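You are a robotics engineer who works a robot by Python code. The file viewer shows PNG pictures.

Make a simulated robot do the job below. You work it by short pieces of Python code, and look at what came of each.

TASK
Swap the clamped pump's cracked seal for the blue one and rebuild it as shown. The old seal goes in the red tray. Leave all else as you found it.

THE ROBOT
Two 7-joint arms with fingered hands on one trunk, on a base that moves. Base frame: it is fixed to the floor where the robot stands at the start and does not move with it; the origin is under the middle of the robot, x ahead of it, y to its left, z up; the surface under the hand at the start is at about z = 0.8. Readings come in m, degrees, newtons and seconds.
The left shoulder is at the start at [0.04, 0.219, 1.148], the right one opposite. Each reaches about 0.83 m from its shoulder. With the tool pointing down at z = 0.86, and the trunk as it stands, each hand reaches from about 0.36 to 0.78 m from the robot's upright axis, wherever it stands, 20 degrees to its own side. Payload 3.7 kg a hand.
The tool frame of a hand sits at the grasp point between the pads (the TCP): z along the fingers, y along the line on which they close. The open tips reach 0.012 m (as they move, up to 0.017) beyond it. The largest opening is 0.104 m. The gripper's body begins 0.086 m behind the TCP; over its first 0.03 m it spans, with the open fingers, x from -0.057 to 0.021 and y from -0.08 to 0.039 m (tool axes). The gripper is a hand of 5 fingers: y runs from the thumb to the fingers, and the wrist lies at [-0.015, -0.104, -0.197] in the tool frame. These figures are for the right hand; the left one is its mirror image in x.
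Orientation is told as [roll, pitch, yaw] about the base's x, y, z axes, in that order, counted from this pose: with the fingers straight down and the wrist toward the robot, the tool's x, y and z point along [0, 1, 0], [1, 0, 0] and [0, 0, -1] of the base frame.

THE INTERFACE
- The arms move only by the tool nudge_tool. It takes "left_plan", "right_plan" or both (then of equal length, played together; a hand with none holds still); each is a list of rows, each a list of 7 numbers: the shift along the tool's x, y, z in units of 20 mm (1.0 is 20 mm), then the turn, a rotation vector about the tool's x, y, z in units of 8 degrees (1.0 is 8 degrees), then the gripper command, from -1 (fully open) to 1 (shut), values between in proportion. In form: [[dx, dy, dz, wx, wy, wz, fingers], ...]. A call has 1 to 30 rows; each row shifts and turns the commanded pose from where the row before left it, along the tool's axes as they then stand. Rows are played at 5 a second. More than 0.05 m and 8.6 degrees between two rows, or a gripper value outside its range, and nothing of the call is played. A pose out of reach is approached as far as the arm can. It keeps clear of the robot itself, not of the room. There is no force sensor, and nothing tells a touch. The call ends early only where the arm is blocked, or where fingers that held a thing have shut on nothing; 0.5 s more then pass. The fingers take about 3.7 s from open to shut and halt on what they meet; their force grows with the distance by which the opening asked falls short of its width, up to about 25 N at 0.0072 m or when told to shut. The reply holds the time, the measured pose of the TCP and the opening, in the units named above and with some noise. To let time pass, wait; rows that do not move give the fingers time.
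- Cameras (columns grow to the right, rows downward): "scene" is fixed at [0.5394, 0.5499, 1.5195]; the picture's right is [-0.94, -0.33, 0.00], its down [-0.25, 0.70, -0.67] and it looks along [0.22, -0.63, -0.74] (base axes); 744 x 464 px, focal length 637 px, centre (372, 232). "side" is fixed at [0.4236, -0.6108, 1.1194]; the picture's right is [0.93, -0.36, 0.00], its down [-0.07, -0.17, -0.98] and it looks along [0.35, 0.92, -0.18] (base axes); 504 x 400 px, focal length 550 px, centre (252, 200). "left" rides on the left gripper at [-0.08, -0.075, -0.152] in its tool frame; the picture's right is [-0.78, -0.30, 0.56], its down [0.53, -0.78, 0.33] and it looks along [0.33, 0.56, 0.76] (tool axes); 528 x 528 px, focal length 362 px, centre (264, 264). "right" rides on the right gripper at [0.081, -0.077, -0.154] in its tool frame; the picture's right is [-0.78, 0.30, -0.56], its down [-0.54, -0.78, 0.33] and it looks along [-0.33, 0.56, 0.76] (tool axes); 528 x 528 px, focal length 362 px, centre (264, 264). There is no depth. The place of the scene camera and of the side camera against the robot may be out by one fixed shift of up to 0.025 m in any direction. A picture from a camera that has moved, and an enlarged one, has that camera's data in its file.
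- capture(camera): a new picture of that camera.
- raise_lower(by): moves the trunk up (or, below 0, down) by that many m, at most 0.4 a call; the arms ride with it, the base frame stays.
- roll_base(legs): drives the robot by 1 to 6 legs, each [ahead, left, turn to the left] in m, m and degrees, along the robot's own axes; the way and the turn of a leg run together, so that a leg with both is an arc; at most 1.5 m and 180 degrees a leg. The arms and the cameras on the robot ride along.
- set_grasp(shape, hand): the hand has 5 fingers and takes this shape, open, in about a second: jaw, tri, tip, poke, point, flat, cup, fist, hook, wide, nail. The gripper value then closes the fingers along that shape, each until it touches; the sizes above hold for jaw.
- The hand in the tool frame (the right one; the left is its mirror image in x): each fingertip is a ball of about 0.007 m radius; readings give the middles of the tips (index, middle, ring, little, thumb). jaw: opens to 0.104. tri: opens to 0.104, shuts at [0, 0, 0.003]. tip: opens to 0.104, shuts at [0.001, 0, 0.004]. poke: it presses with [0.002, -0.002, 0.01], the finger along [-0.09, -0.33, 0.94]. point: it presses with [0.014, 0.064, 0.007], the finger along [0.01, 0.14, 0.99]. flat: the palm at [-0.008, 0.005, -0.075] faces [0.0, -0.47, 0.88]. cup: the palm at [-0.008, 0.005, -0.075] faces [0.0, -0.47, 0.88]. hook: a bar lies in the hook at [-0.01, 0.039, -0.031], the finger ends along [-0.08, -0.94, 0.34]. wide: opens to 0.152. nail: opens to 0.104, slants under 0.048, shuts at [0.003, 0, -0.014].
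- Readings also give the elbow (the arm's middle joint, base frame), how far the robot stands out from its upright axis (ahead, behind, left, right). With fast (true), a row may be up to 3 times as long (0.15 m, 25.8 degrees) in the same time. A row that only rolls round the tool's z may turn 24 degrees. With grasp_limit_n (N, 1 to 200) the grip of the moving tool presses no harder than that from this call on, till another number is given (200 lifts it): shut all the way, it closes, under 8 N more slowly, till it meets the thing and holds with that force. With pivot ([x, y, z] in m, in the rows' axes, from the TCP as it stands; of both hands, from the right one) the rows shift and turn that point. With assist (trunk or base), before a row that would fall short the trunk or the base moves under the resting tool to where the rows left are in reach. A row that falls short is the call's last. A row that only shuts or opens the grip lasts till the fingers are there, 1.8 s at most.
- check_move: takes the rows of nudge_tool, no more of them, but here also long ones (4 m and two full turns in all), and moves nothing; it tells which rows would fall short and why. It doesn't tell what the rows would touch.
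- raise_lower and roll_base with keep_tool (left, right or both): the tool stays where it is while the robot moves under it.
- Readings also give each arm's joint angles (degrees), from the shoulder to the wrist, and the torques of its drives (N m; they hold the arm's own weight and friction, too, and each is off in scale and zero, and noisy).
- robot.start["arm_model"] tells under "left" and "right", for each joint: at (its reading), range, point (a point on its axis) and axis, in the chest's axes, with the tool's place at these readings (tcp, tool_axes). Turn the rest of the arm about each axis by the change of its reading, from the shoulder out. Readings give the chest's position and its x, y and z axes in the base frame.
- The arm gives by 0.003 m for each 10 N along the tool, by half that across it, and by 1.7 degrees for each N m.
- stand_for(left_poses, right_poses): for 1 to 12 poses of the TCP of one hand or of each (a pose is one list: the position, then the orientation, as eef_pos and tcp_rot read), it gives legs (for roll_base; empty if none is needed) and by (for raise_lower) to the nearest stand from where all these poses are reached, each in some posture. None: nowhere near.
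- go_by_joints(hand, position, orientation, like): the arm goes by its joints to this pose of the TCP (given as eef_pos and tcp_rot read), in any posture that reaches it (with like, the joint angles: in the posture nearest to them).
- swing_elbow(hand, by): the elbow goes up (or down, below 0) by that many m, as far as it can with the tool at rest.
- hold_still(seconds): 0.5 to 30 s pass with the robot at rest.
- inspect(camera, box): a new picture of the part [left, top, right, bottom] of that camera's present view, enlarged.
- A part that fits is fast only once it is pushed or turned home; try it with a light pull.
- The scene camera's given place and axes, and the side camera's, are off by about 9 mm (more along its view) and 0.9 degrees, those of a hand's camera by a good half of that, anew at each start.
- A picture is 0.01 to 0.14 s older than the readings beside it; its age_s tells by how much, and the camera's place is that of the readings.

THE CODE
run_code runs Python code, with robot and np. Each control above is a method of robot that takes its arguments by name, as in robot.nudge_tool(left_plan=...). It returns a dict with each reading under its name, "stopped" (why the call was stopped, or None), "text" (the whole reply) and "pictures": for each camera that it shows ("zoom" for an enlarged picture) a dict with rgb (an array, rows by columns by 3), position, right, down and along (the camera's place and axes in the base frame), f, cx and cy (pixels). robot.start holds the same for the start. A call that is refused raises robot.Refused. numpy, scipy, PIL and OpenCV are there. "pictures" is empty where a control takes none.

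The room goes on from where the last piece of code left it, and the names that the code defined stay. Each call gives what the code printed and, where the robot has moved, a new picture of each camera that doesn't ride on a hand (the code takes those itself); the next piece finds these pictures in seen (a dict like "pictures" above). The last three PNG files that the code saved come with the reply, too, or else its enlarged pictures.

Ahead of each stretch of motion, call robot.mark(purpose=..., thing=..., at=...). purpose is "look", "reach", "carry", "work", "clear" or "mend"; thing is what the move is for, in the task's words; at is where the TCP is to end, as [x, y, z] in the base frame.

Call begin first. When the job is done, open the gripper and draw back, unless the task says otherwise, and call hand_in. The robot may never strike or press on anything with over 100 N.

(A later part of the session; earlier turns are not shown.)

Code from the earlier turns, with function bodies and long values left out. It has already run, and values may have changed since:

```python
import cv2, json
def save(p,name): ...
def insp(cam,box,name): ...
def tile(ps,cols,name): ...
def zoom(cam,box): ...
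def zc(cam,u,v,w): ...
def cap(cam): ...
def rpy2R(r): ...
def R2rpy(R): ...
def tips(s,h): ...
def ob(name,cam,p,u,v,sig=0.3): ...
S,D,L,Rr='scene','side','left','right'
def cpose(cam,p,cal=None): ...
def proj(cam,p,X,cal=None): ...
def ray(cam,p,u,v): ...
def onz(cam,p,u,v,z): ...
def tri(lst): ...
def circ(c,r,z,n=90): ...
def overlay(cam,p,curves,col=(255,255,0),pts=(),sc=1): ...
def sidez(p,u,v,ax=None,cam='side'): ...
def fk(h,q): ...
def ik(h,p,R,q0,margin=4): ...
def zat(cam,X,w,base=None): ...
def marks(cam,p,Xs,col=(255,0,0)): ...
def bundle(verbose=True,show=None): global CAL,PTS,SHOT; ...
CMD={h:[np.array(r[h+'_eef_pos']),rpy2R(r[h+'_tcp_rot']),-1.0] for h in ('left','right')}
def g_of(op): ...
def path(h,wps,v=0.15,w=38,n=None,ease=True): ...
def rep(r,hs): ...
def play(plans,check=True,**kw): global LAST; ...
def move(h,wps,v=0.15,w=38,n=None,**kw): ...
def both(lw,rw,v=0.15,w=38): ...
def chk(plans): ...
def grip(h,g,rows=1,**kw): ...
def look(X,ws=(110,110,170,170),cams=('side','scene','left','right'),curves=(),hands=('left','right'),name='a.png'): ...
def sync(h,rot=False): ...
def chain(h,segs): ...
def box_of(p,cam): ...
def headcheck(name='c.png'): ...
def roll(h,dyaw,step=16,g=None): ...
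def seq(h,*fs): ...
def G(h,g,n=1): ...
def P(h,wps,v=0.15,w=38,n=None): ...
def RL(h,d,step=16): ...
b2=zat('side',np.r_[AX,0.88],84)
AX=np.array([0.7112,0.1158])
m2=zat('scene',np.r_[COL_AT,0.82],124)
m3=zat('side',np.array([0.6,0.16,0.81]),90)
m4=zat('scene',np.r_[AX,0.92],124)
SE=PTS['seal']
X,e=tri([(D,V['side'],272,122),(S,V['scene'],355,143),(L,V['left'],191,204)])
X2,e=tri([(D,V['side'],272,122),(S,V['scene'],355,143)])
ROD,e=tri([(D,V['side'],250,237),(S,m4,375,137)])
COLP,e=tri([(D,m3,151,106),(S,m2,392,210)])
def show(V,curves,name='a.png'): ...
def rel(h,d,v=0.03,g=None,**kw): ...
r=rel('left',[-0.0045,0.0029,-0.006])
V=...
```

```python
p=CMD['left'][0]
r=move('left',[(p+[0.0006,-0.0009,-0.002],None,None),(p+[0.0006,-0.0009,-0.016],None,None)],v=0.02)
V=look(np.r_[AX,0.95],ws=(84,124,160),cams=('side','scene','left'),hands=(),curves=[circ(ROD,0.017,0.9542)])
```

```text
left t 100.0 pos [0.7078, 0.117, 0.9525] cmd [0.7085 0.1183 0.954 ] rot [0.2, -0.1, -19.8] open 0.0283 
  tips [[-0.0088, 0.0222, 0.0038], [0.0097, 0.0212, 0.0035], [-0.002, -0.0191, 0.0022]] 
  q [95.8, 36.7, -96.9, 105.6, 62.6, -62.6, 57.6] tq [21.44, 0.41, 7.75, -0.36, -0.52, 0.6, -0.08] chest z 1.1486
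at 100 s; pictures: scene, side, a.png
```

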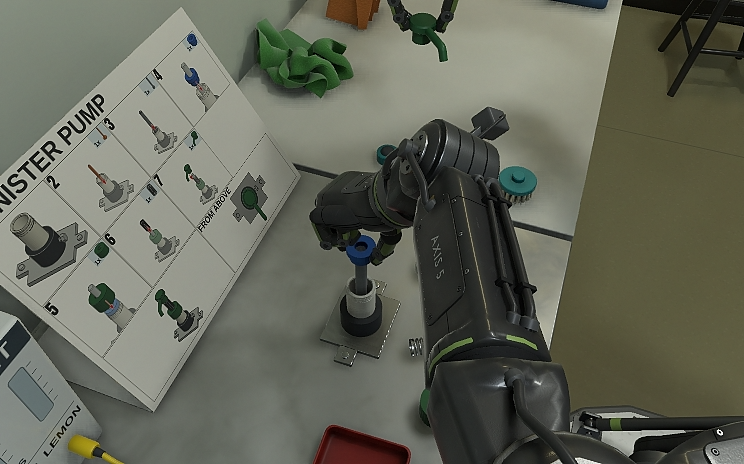

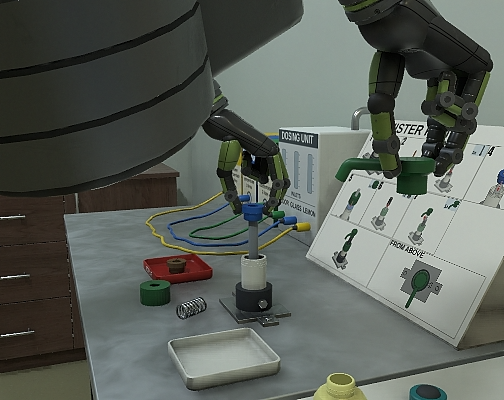

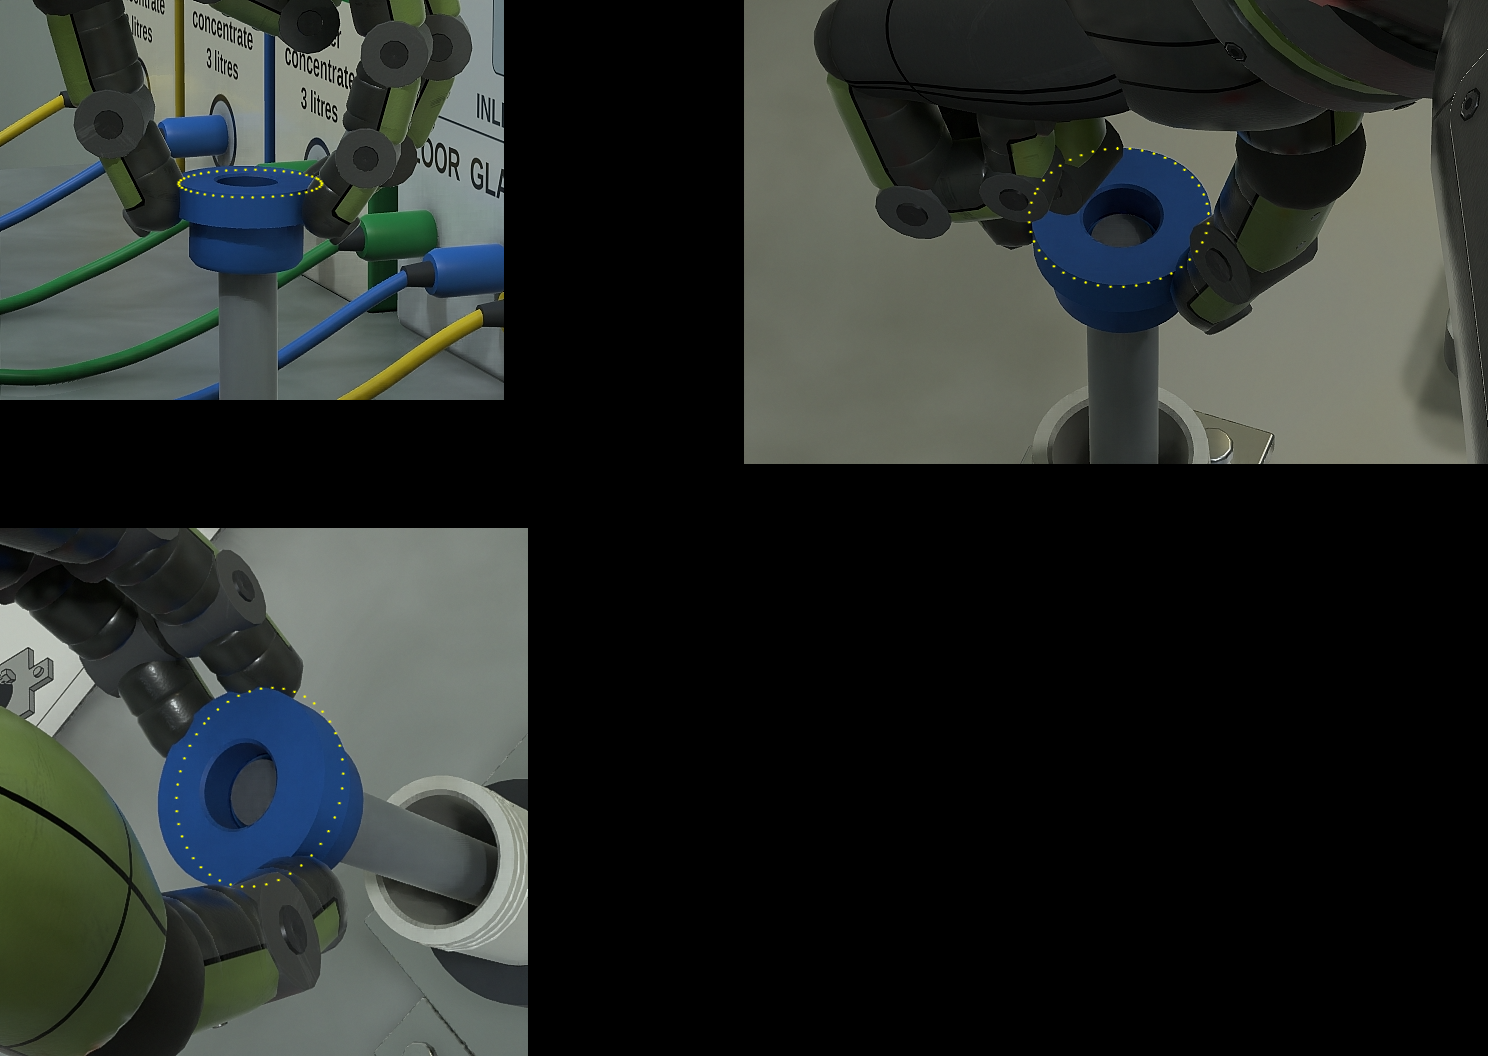

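```python
p=CMD['left'][0]+[0.0011,0.0002,0]
robot.mark(purpose='work',thing='blue seal',at=[float(p[0]),float(p[1]),0.883])
r=play(seq('left',P('left',[([p[0],p[1],0.94],None,None),([p[0],p[1],0.90],None,None)],v=0.05),P('left',[([p[0],p[1],0.8828],None,None)],v=0.018)))
V=look(np.r_[AX,0.88],ws=(84,124,160),cams=('side','scene','left'),hands=(),curves=[circ(AX,0.017,0.8865)])
```

```text
left t 103.0 pos [0.7105, 0.1173, 0.8869] cmd [0.7096 0.1185 0.8828] rot [0.2, -0.5, -19.8] open 0.028 
  tips [[-0.0092, 0.021, 0.0039], [0.0089, 0.0215, 0.0022], [-0.002, -0.0191, 0.0022]] 
  q [88.7, 35.7, -100.5, 103.7, 53.1, -57.3, 61.5] tq [18.07, -0.14, 5.25, -0.1, 0.03, 0.21, -0.13] chest z 1.1486
at 103 s; pictures: scene, side, a.png
```

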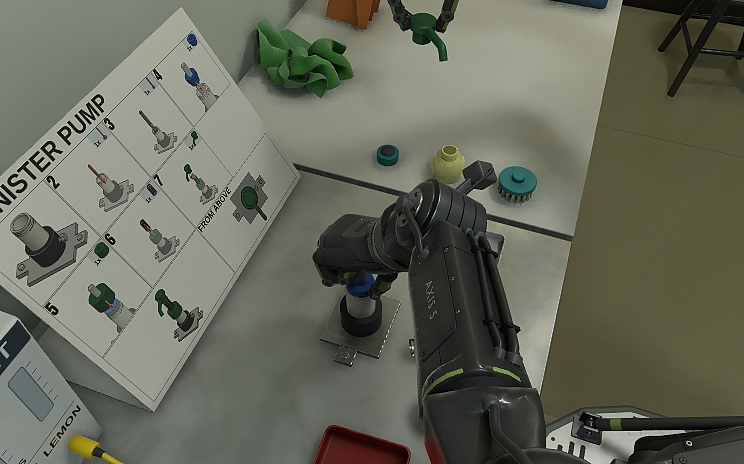

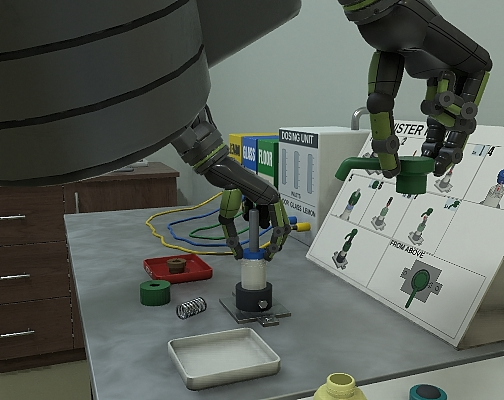

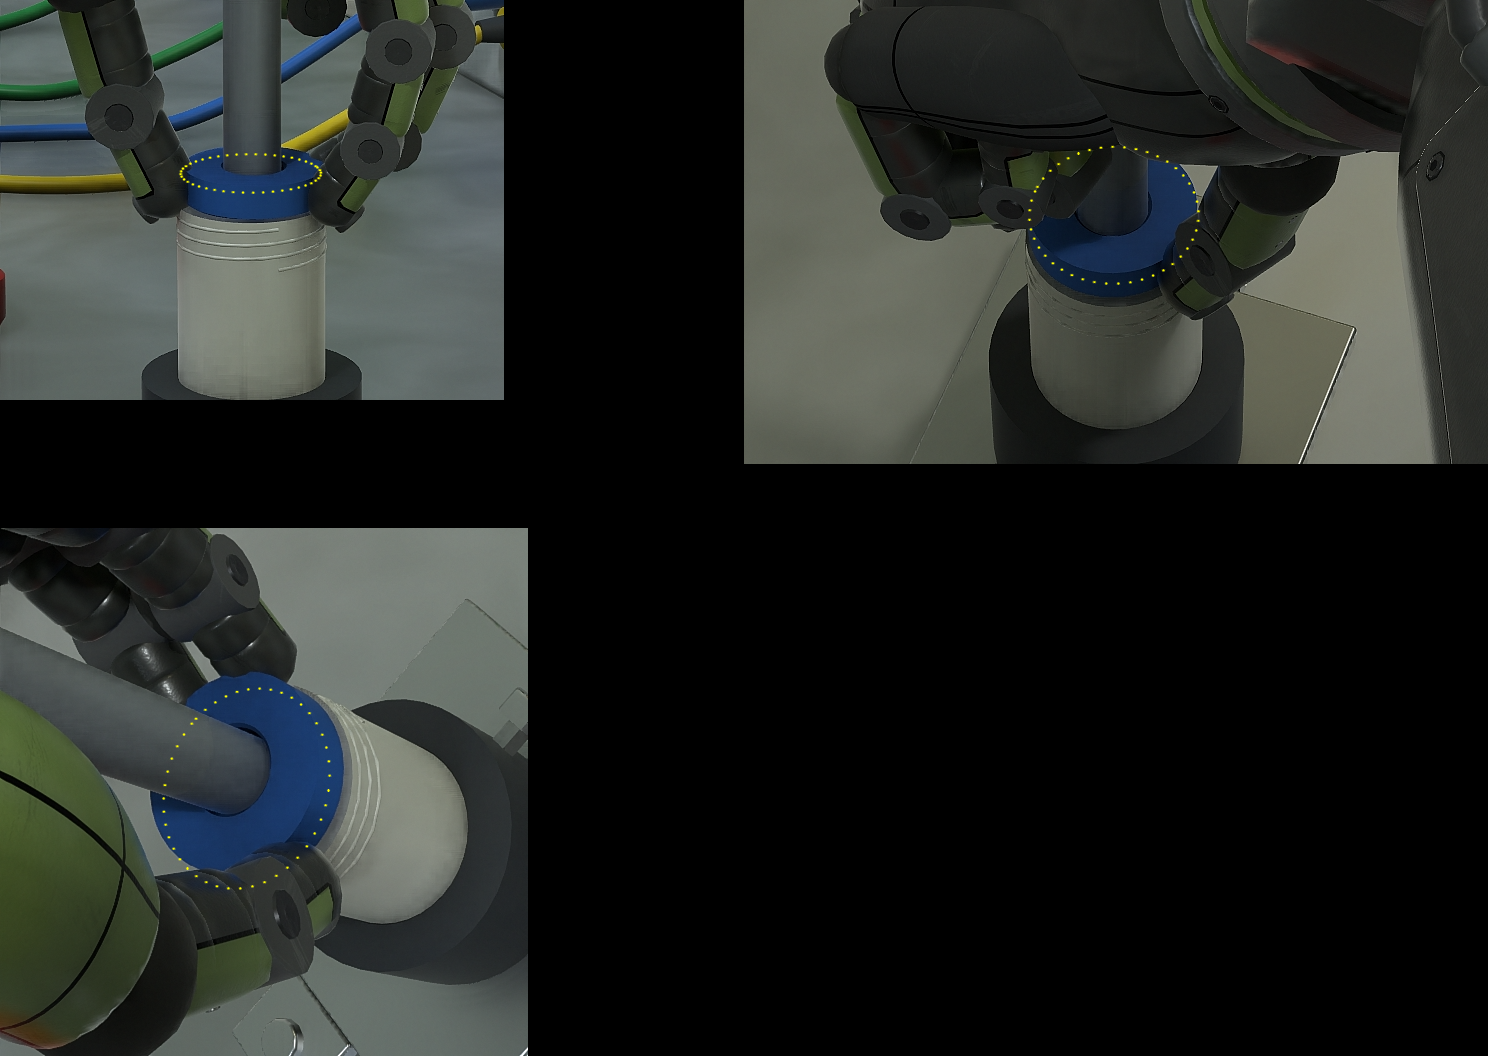

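```python
robot.mark(purpose='clear',thing='blue seal',at=[float(AX[0]),float(AX[1]),0.902])
r=play(seq('left',P('left',[([p[0],p[1],0.885],None,None)],n=1),G('left',g_of(0.044)),P('left',[([AX[0]+0.0005,AX[1]+0.001,0.902],None,None)],v=0.06)))
V=look(np.r_[AX,0.88],ws=(84,124,160),cams=('side','scene','left'),hands=())
b2n=zoom('side',box_of(b2,'side'))
crop=lambda p:cv2.resize(p['rgb'][120:290,160:345],None,fx=4,fy=4,interpolation=cv2.INTER_CUBIC)
tile([crop(b2),crop(b2n)],2,'b.png')
```

```text
left t 105.1 pos [0.7113, 0.1158, 0.9011] cmd [0.7117 0.1168 0.902 ] rot [0.2, -0.1, -19.8] open 0.0458 
  tips [[-0.0082, 0.0289, 0.0034], [0.0092, 0.0292, 0.0035], [-0.0006, -0.0304, 0.0024]] 
  q [90.2, 35.6, -99.4, 103.7, 55.7, -58.7, 60.2] tq [21.98, 0.24, 7.78, -0.05, -0.48, 0.51, -0.1] chest z 1.1491
at 105 s; pictures: scene, side, a.png, b.png
```

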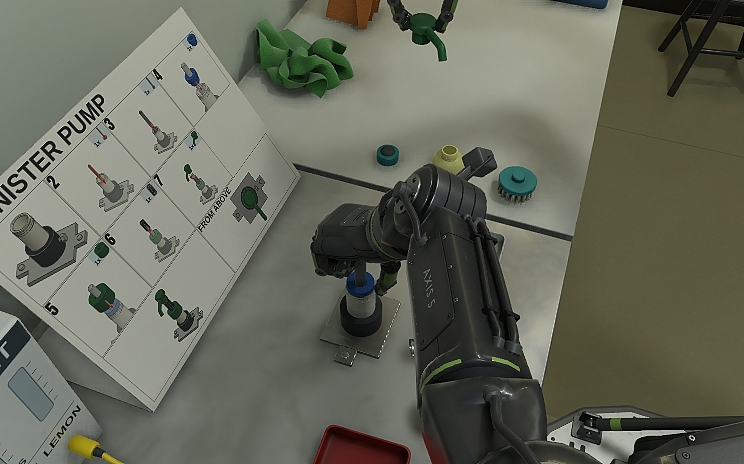

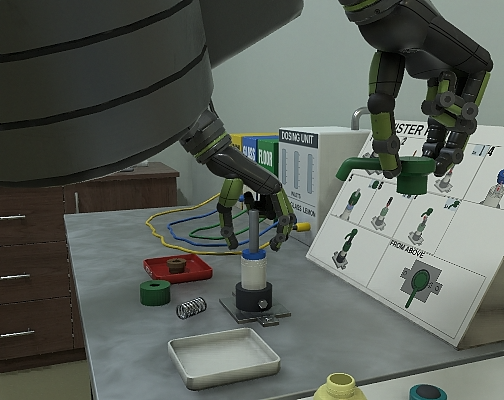

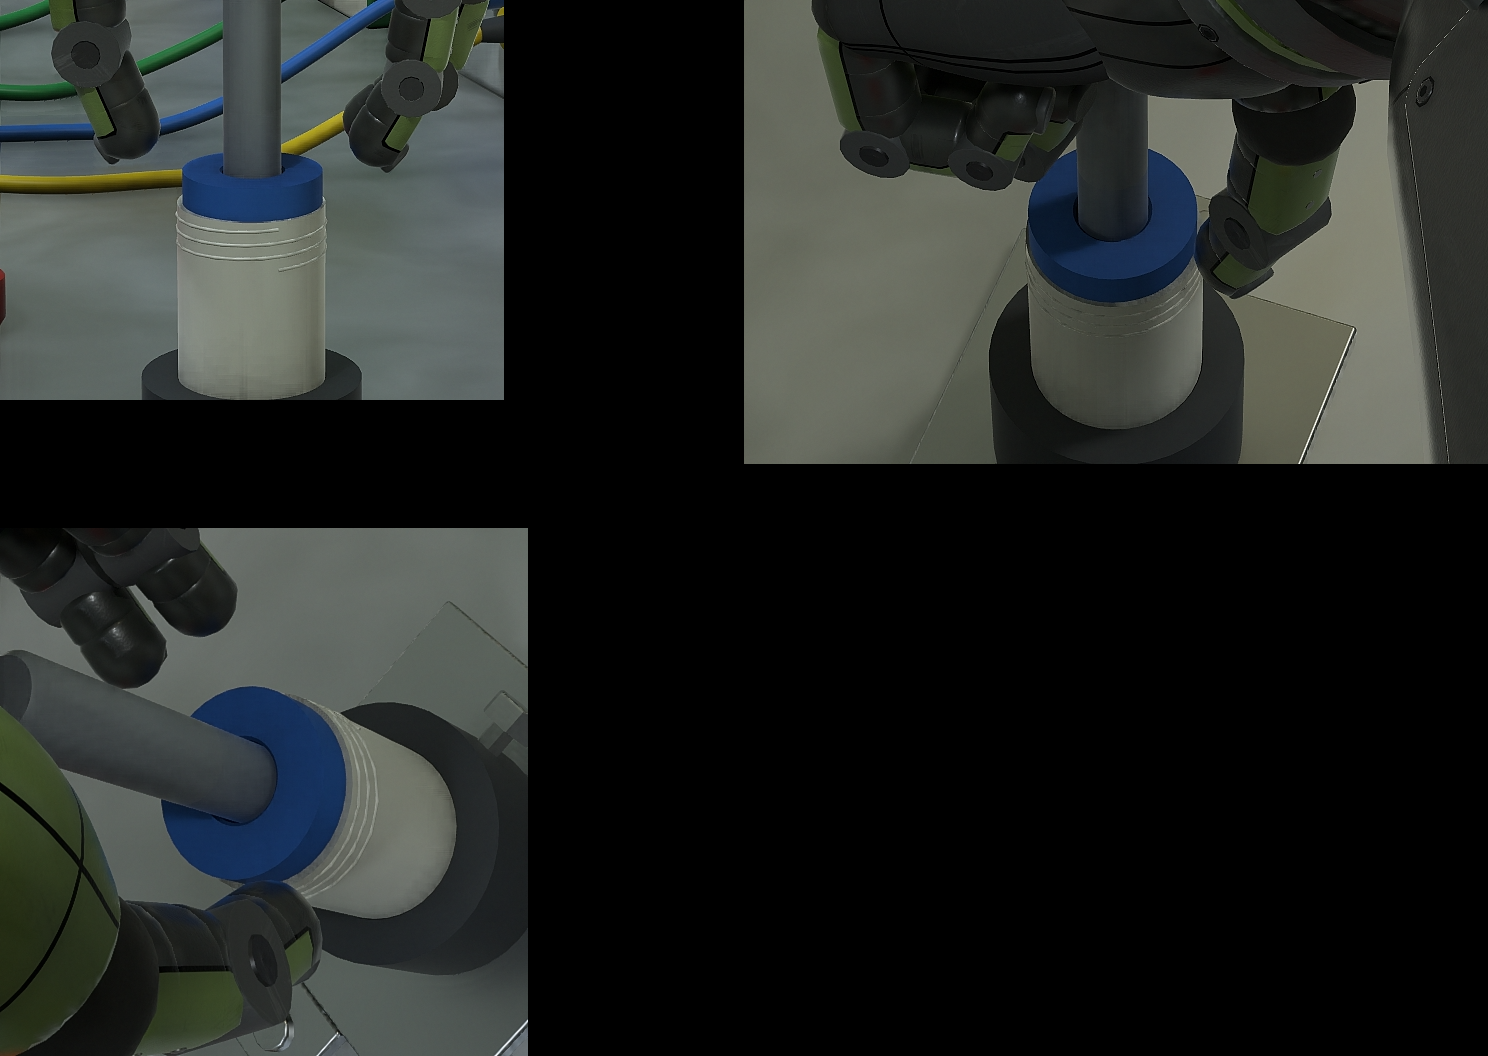

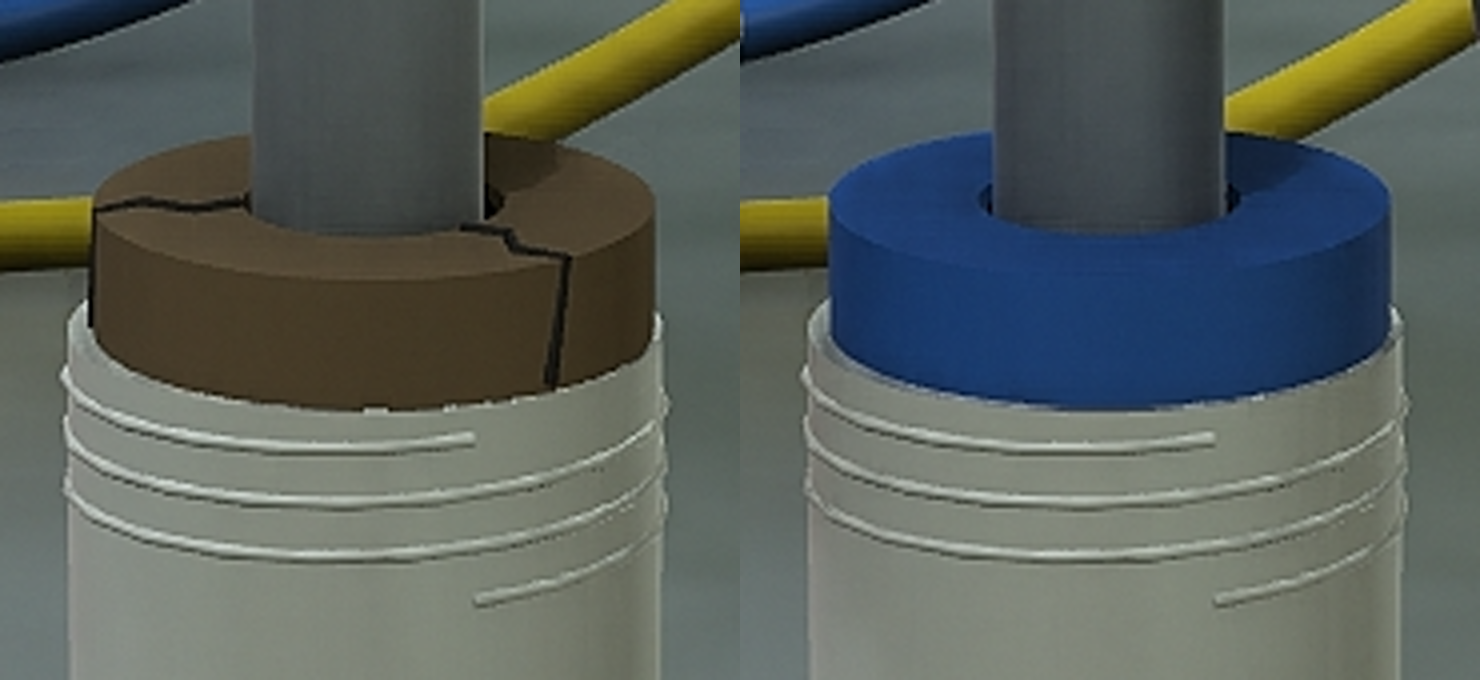

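```python
robot.mark(purpose='reach',thing='collar',at=[float(COLP[0]),float(COLP[1]),0.8165])
r=play(seq('left',P('left',[([AX[0],AX[1]+0.001,0.945],None,g_of(0.05)),([0.70,0.124,0.972],None,None),([0.645,0.162,0.96],-12,g_of(0.06)),([COLP[0]+0.003,COLP[1]-0.001,0.865],0,None),([COLP[0]+0.0005,COLP[1]+0.001,0.8168],0,None)],v=0.15)))
r=grip('left',1.0,grasp_limit_n=200)
robot.mark(purpose='carry',thing='collar',at=[float(AX[0]),float(AX[1]),0.889])
if r['left_opening']>0.03:
    r=play(seq('left',P('left',[([COLP[0]+0.003,COLP[1]-0.001,0.86],None,None),([0.65,0.157,0.965],8,None),([0.695,0.127,0.982],12,None),([AX[0],AX[1]+0.0005,0.975],13,None)],v=0.13)))
V=look(np.r_[AX,0.96],ws=(84,124,160),cams=('side','scene','left'),hands=(),curves=[circ(AX,0.023,0.9575),circ(AX,0.023,0.9835)])
```

```text
left t 107.9 pos [0.5845, 0.2004, 0.8157] cmd [0.5828 0.2026 0.8168] rot [-0.1, -0.2, 0.2] open 0.0588 
  tips [[-0.009, 0.0361, 0.0036], [0.0101, 0.0362, 0.0031], [-0.0009, -0.0387, 0.0029]] 
  q [79.7, 50.8, -109.8, 130.4, 27.4, -73.8, 95.8] tq [15.77, 1.44, 5.71, 1.33, -0.69, 0.07, -0.08] chest z 1.1473
left t 109.6 pos [0.5841, 0.2005, 0.8157] cmd [0.5828 0.2026 0.8168] rot [-0.1, -0.1, 0.1] open 0.0358 
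  tips [[-0.0098, 0.0245, 0.0034], [0.0088, 0.0265, 0.0044], [0.0001, -0.0273, 0.0032]] 
  q [79.7, 50.8, -109.8, 130.5, 27.4, -73.8, 95.8] tq [16.3, 0.94, 6.21, 1.15, -0.61, 0.02, -0.1] chest z 1.1473
left t 112.3 pos [0.7129, 0.1154, 0.9733] cmd [0.7112 0.1163 0.975 ] rot [0.2, -0.3, 13.2] open 0.0337 
  tips [[-0.0096, 0.0245, 0.0046], [0.0089, 0.025, 0.004], [0.0001, -0.0273, 0.0032]] 
  q [97.1, 27.0, -94.4, 102.8, 58.5, -87.2, 90.6] tq [22.41, 0.8, 7.56, -0.6, -0.74, 0.14, -0.06] chest z 1.1488
at 112 s; pictures: scene, side, a.png
```

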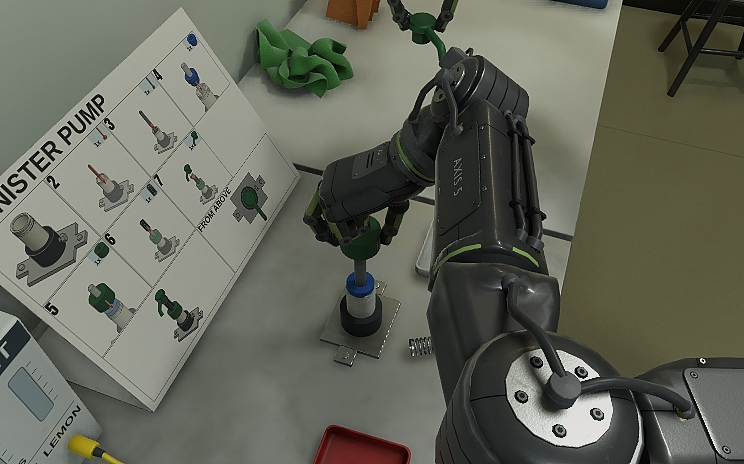

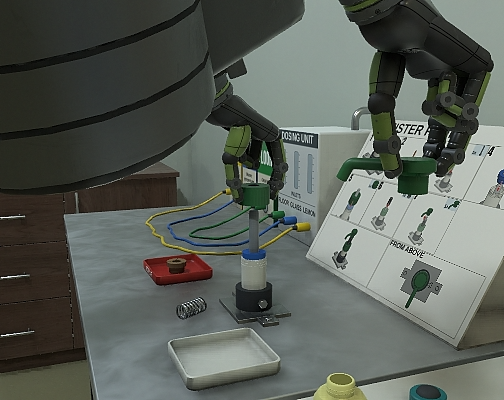

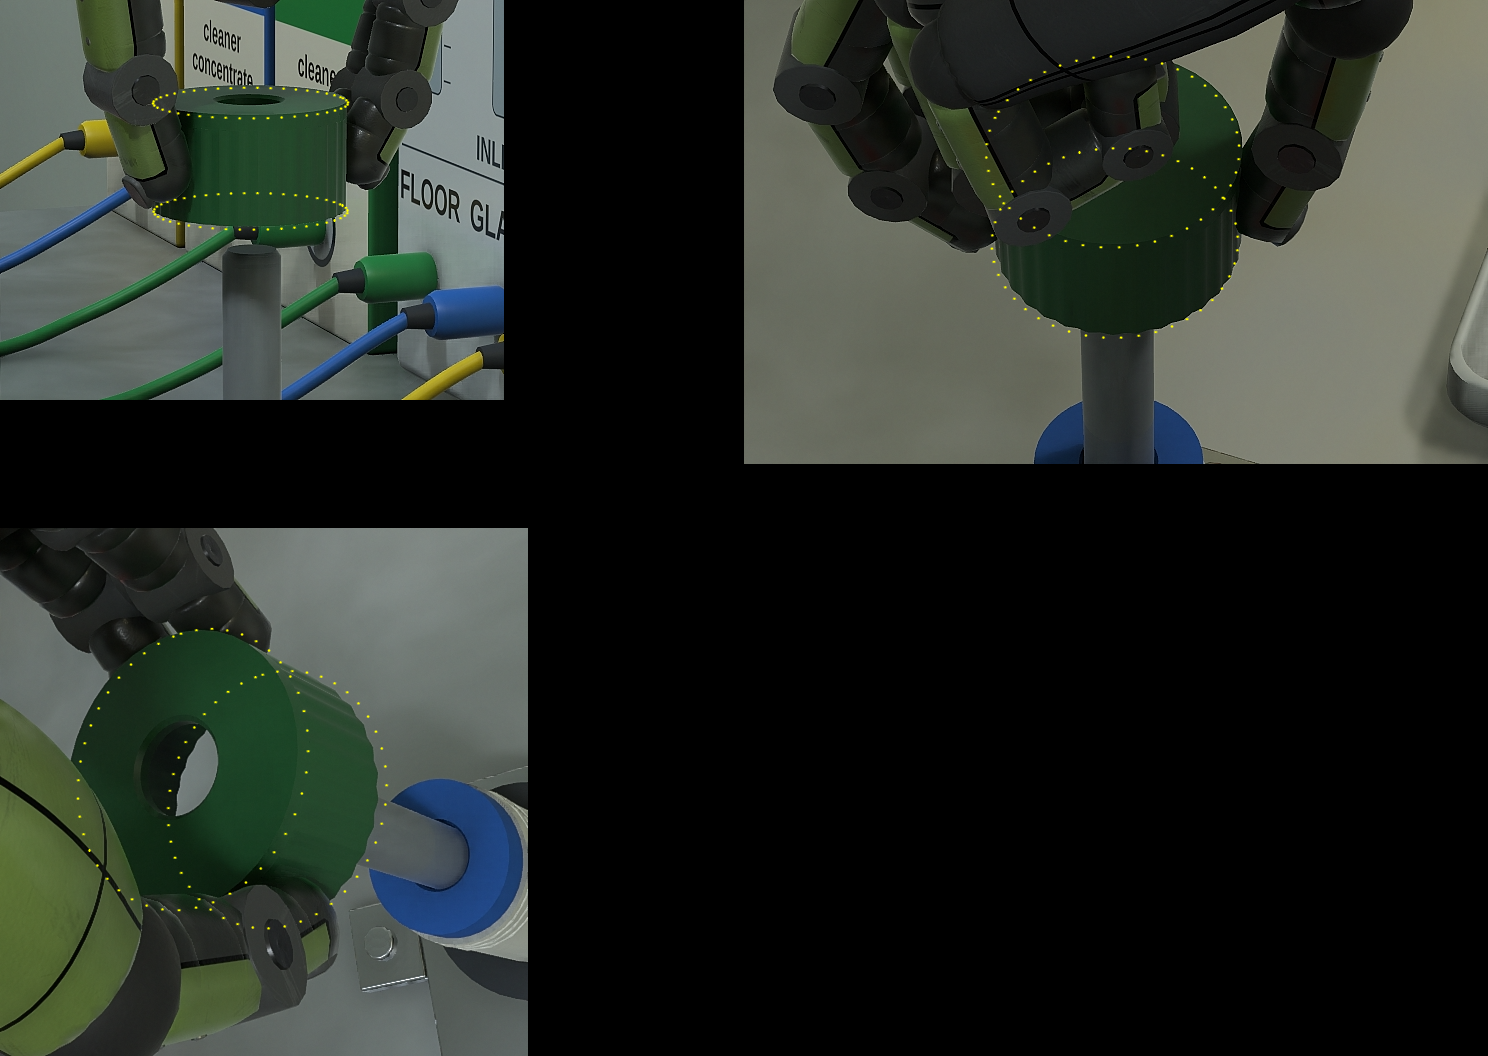

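```python
p=CMD['left'][0]+[0.0003,0,0]
r=play(seq('left',P('left',[([p[0],p[1],0.934],22,None),([p[0],p[1],0.897],52,None),([p[0],p[1],0.888],55,None)],v=0.04)))
V=look(np.r_[AX,0.89],ws=(100,130,220),cams=('side','scene','left'),curves=[circ(AX,0.023,0.8985),circ(AX,0.023,0.8725)],hands=())
```

```text
left t 115.0 pos [0.713, 0.1152, 0.8886] cmd [0.7115 0.1163 0.888 ] rot [-0.1, -0.3, 55.2] open 0.0339 
  tips [[-0.0096, 0.0245, 0.0046], [0.0085, 0.0252, 0.0039], [-0.0007, -0.0266, 0.0028]] 
  q [87.2, 13.0, -97.6, 85.8, 58.2, -104.7, 126.8] tq [21.41, -0.1, 5.99, -0.04, 0.14, -0.48, -0.12] chest z 1.1493
at 115 s; pictures: scene, side, a.png
```

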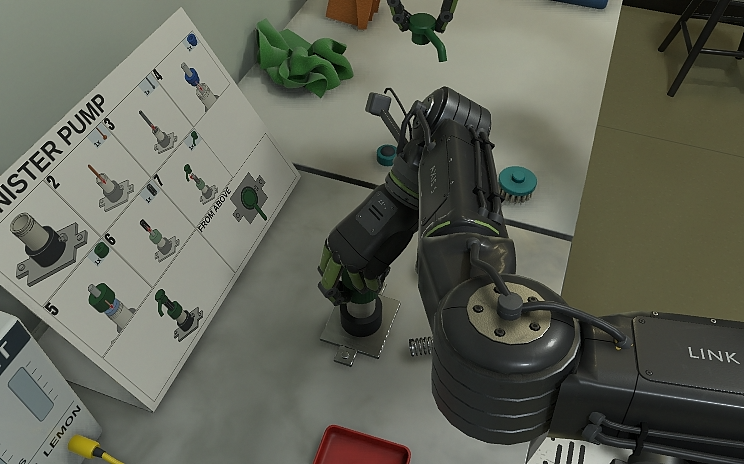

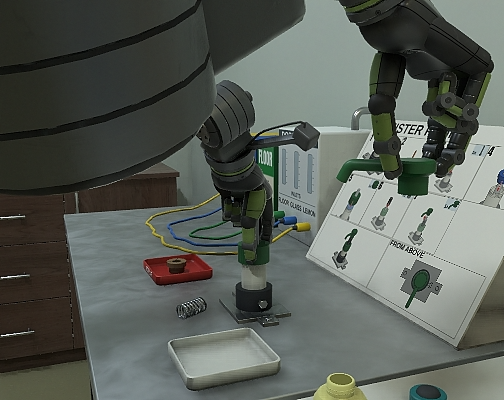

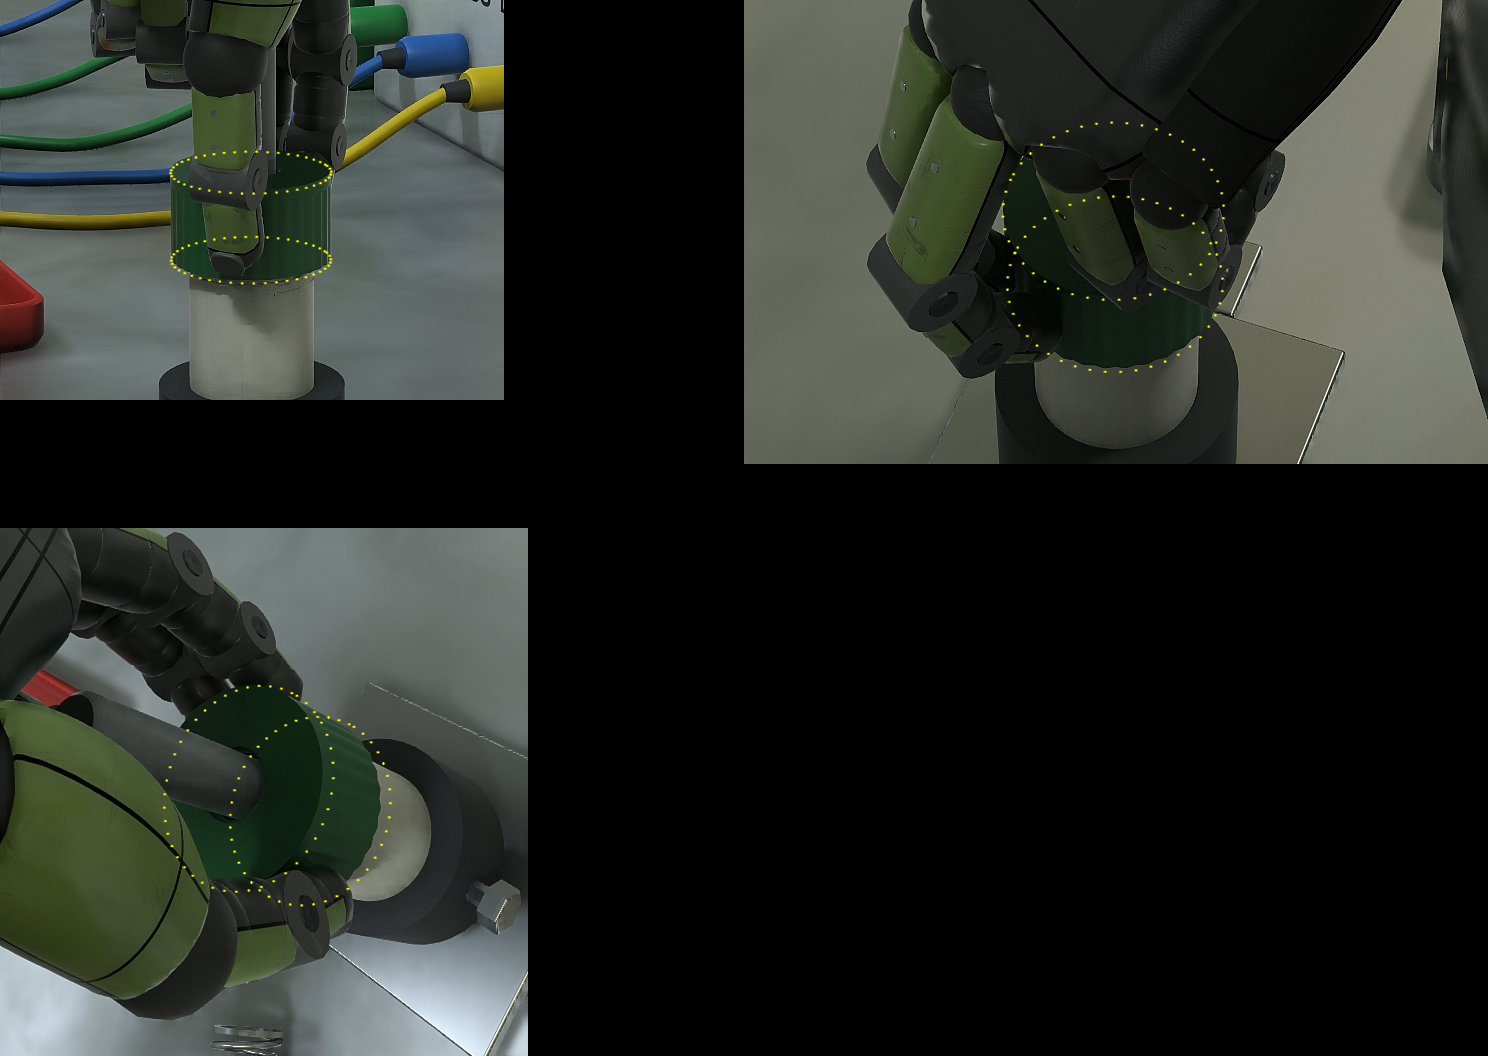

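```python
robot.mark(purpose='work',thing='collar',at=[float(AX[0]),float(AX[1]),0.8815])
CX=np.array([0.7113,0.1165])
r=play(seq('left',P('left',[([CX[0],CX[1],0.887],None,None)],n=1),RL('left',-180,14)))
def colview():
    return look(np.r_[AX,0.89],ws=(100,130,220),cams=('side','scene','left'),curves=[circ(AX,0.023,0.8905),circ(AX,0.023,0.8645)],hands=())
V=colview()
```

```text
left t 118.5 pos [0.7089, 0.1164, 0.8886] cmd [0.7113 0.1165 0.887 ] rot [-0.2, -0.1, -124.7] open 0.034 
  tips [[-0.0096, 0.0245, 0.0046], [0.0077, 0.0253, 0.0039], [-0.0007, -0.0266, 0.0028]] 
  q [82.3, 18.3, -87.1, 51.5, 121.1, -87.5, -93.6] tq [25.63, -0.05, 6.31, -0.13, 0.57, 0.95, -0.34] chest z 1.1502
at 118 s; pictures: scene, side, a.png
```

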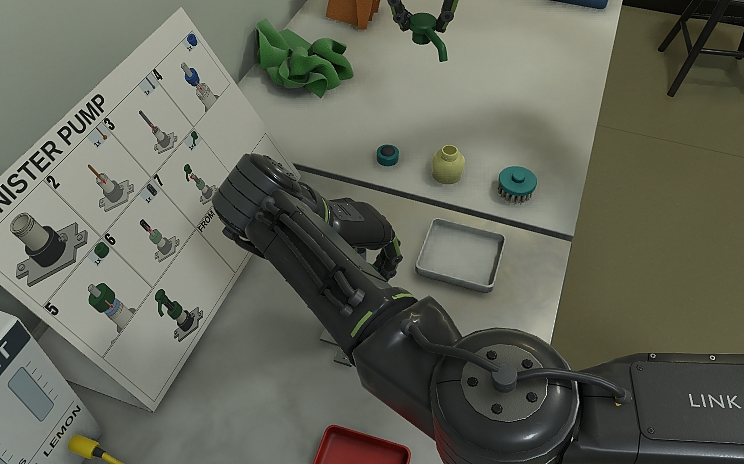

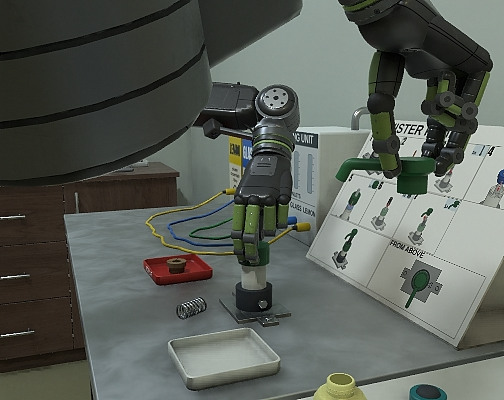

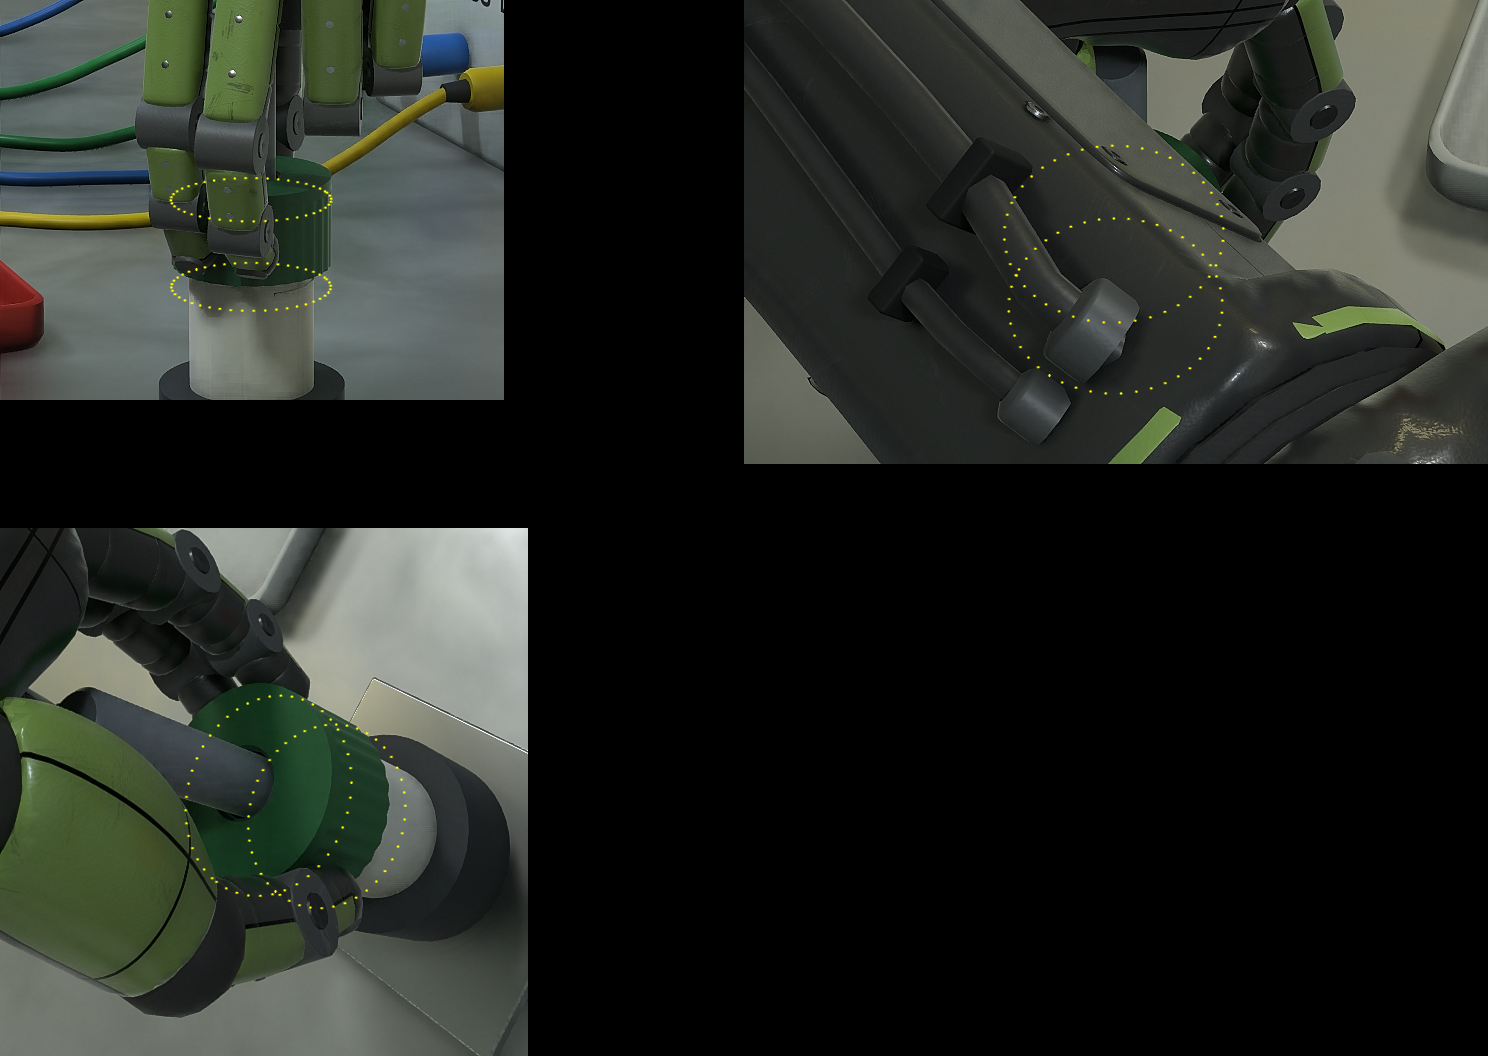

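```python
ims=[]
for z in (0.886,0.8845,0.883):
    r=play(seq('left',G('left',g_of(0.058)),RL('left',180,20)))
    if r['stopped']: break
    r=play(seq('left',G('left',1.0),P('left',[([CX[0],CX[1],z-0.0005],None,None)],n=1),RL('left',-180,14)))
    if r['stopped']: break
    V=colview(); ims.append(overlay('side',V['side'],[circ(AX,0.023,0.8905),circ(AX,0.023,0.8645)]))
tile(ims,3,'b.png')
```

```text
left t 122.3 pos [0.7109, 0.1162, 0.8888] cmd [0.7113 0.1165 0.887 ] rot [-0.3, -0.1, 55.0] open 0.0587 
  tips [[-0.0083, 0.0362, 0.004], [0.0095, 0.0362, 0.0037], [-0.0006, -0.0371, 0.0028]] 
  q [94.3, 11.8, -106.5, 86.2, 66.5, -98.4, 130.0] tq [23.25, 0.31, 6.08, -1.22, -0.52, -0.38, -0.13] chest z 1.1425
left t 127.0 pos [0.7098, 0.1179, 0.8849] cmd [0.7113 0.1165 0.8855] rot [0.4, 0.2, -125.0] open 0.0338 
  tips [[-0.0089, 0.0248, 0.0034], [0.0092, 0.0257, 0.0035], [-0.0016, -0.0275, 0.0036]] 
  q [84.7, 18.4, -92.0, 51.9, 125.2, -85.6, -94.8] tq [26.42, -0.43, 6.71, -0.36, 0.73, 1.07, -0.33] chest z 1.1446
left t 130.6 pos [0.711, 0.1153, 0.8855] cmd [0.7113 0.1165 0.8855] rot [-0.2, -0.3, 55.1] open 0.0586 
  tips [[-0.0089, 0.0359, 0.0038], [0.0084, 0.0359, 0.0034], [-0.0007, -0.0365, 0.0032]] 
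  q [93.6, 12.0, -105.9, 86.3, 65.8, -99.1, 130.1] tq [23.92, 0.19, 6.27, -0.91, -0.59, -0.53, -0.12] chest z 1.144
left t 135.2 pos [0.7116, 0.1158, 0.8841] cmd [0.7113 0.1165 0.884 ] rot [0.2, -0.1, -124.6] open 0.0336 
  tips [[-0.0101, 0.0243, 0.0036], [0.009, 0.0254, 0.0035], [-0.0015, -0.0264, 0.0023]] 
  q [84.1, 18.2, -90.5, 51.4, 124.3, -86.3, -94.4] tq [27.49, -0.46, 6.25, 0.01, 0.73, 1.16, -0.33] chest z 1.1422
left t 139.3 pos [0.7114, 0.1159, 0.883] cmd [0.7113 0.1165 0.884 ] rot [0.3, -0.1, 54.9] open 0.0587 
  tips [[-0.0089, 0.0365, 0.0044], [0.009, 0.0356, 0.0041], [0.0006, -0.0366, 0.0034]] 
  q [93.5, 11.7, -105.9, 85.5, 65.9, -99.0, 129.4] tq [24.04, 0.83, 6.36, -0.86, -0.55, -0.39, -0.16] chest z 1.1426
left t 144.0 pos [0.7116, 0.1169, 0.8818] cmd [0.7113 0.1165 0.8825] rot [0.4, -0.2, -124.9] open 0.0329 
  tips [[-0.0103, 0.0244, 0.0038], [0.0084, 0.025, 0.0044], [-0.0021, -0.0269, 0.003]] 
  q [83.8, 18.2, -90.8, 51.2, 124.3, -86.1, -95.1] tq [28.69, 0.51, 7.24, -0.94, 0.38, 1.38, -0.38] chest z 1.1433
at 144 s; pictures: scene, side, a.png, b.png
```

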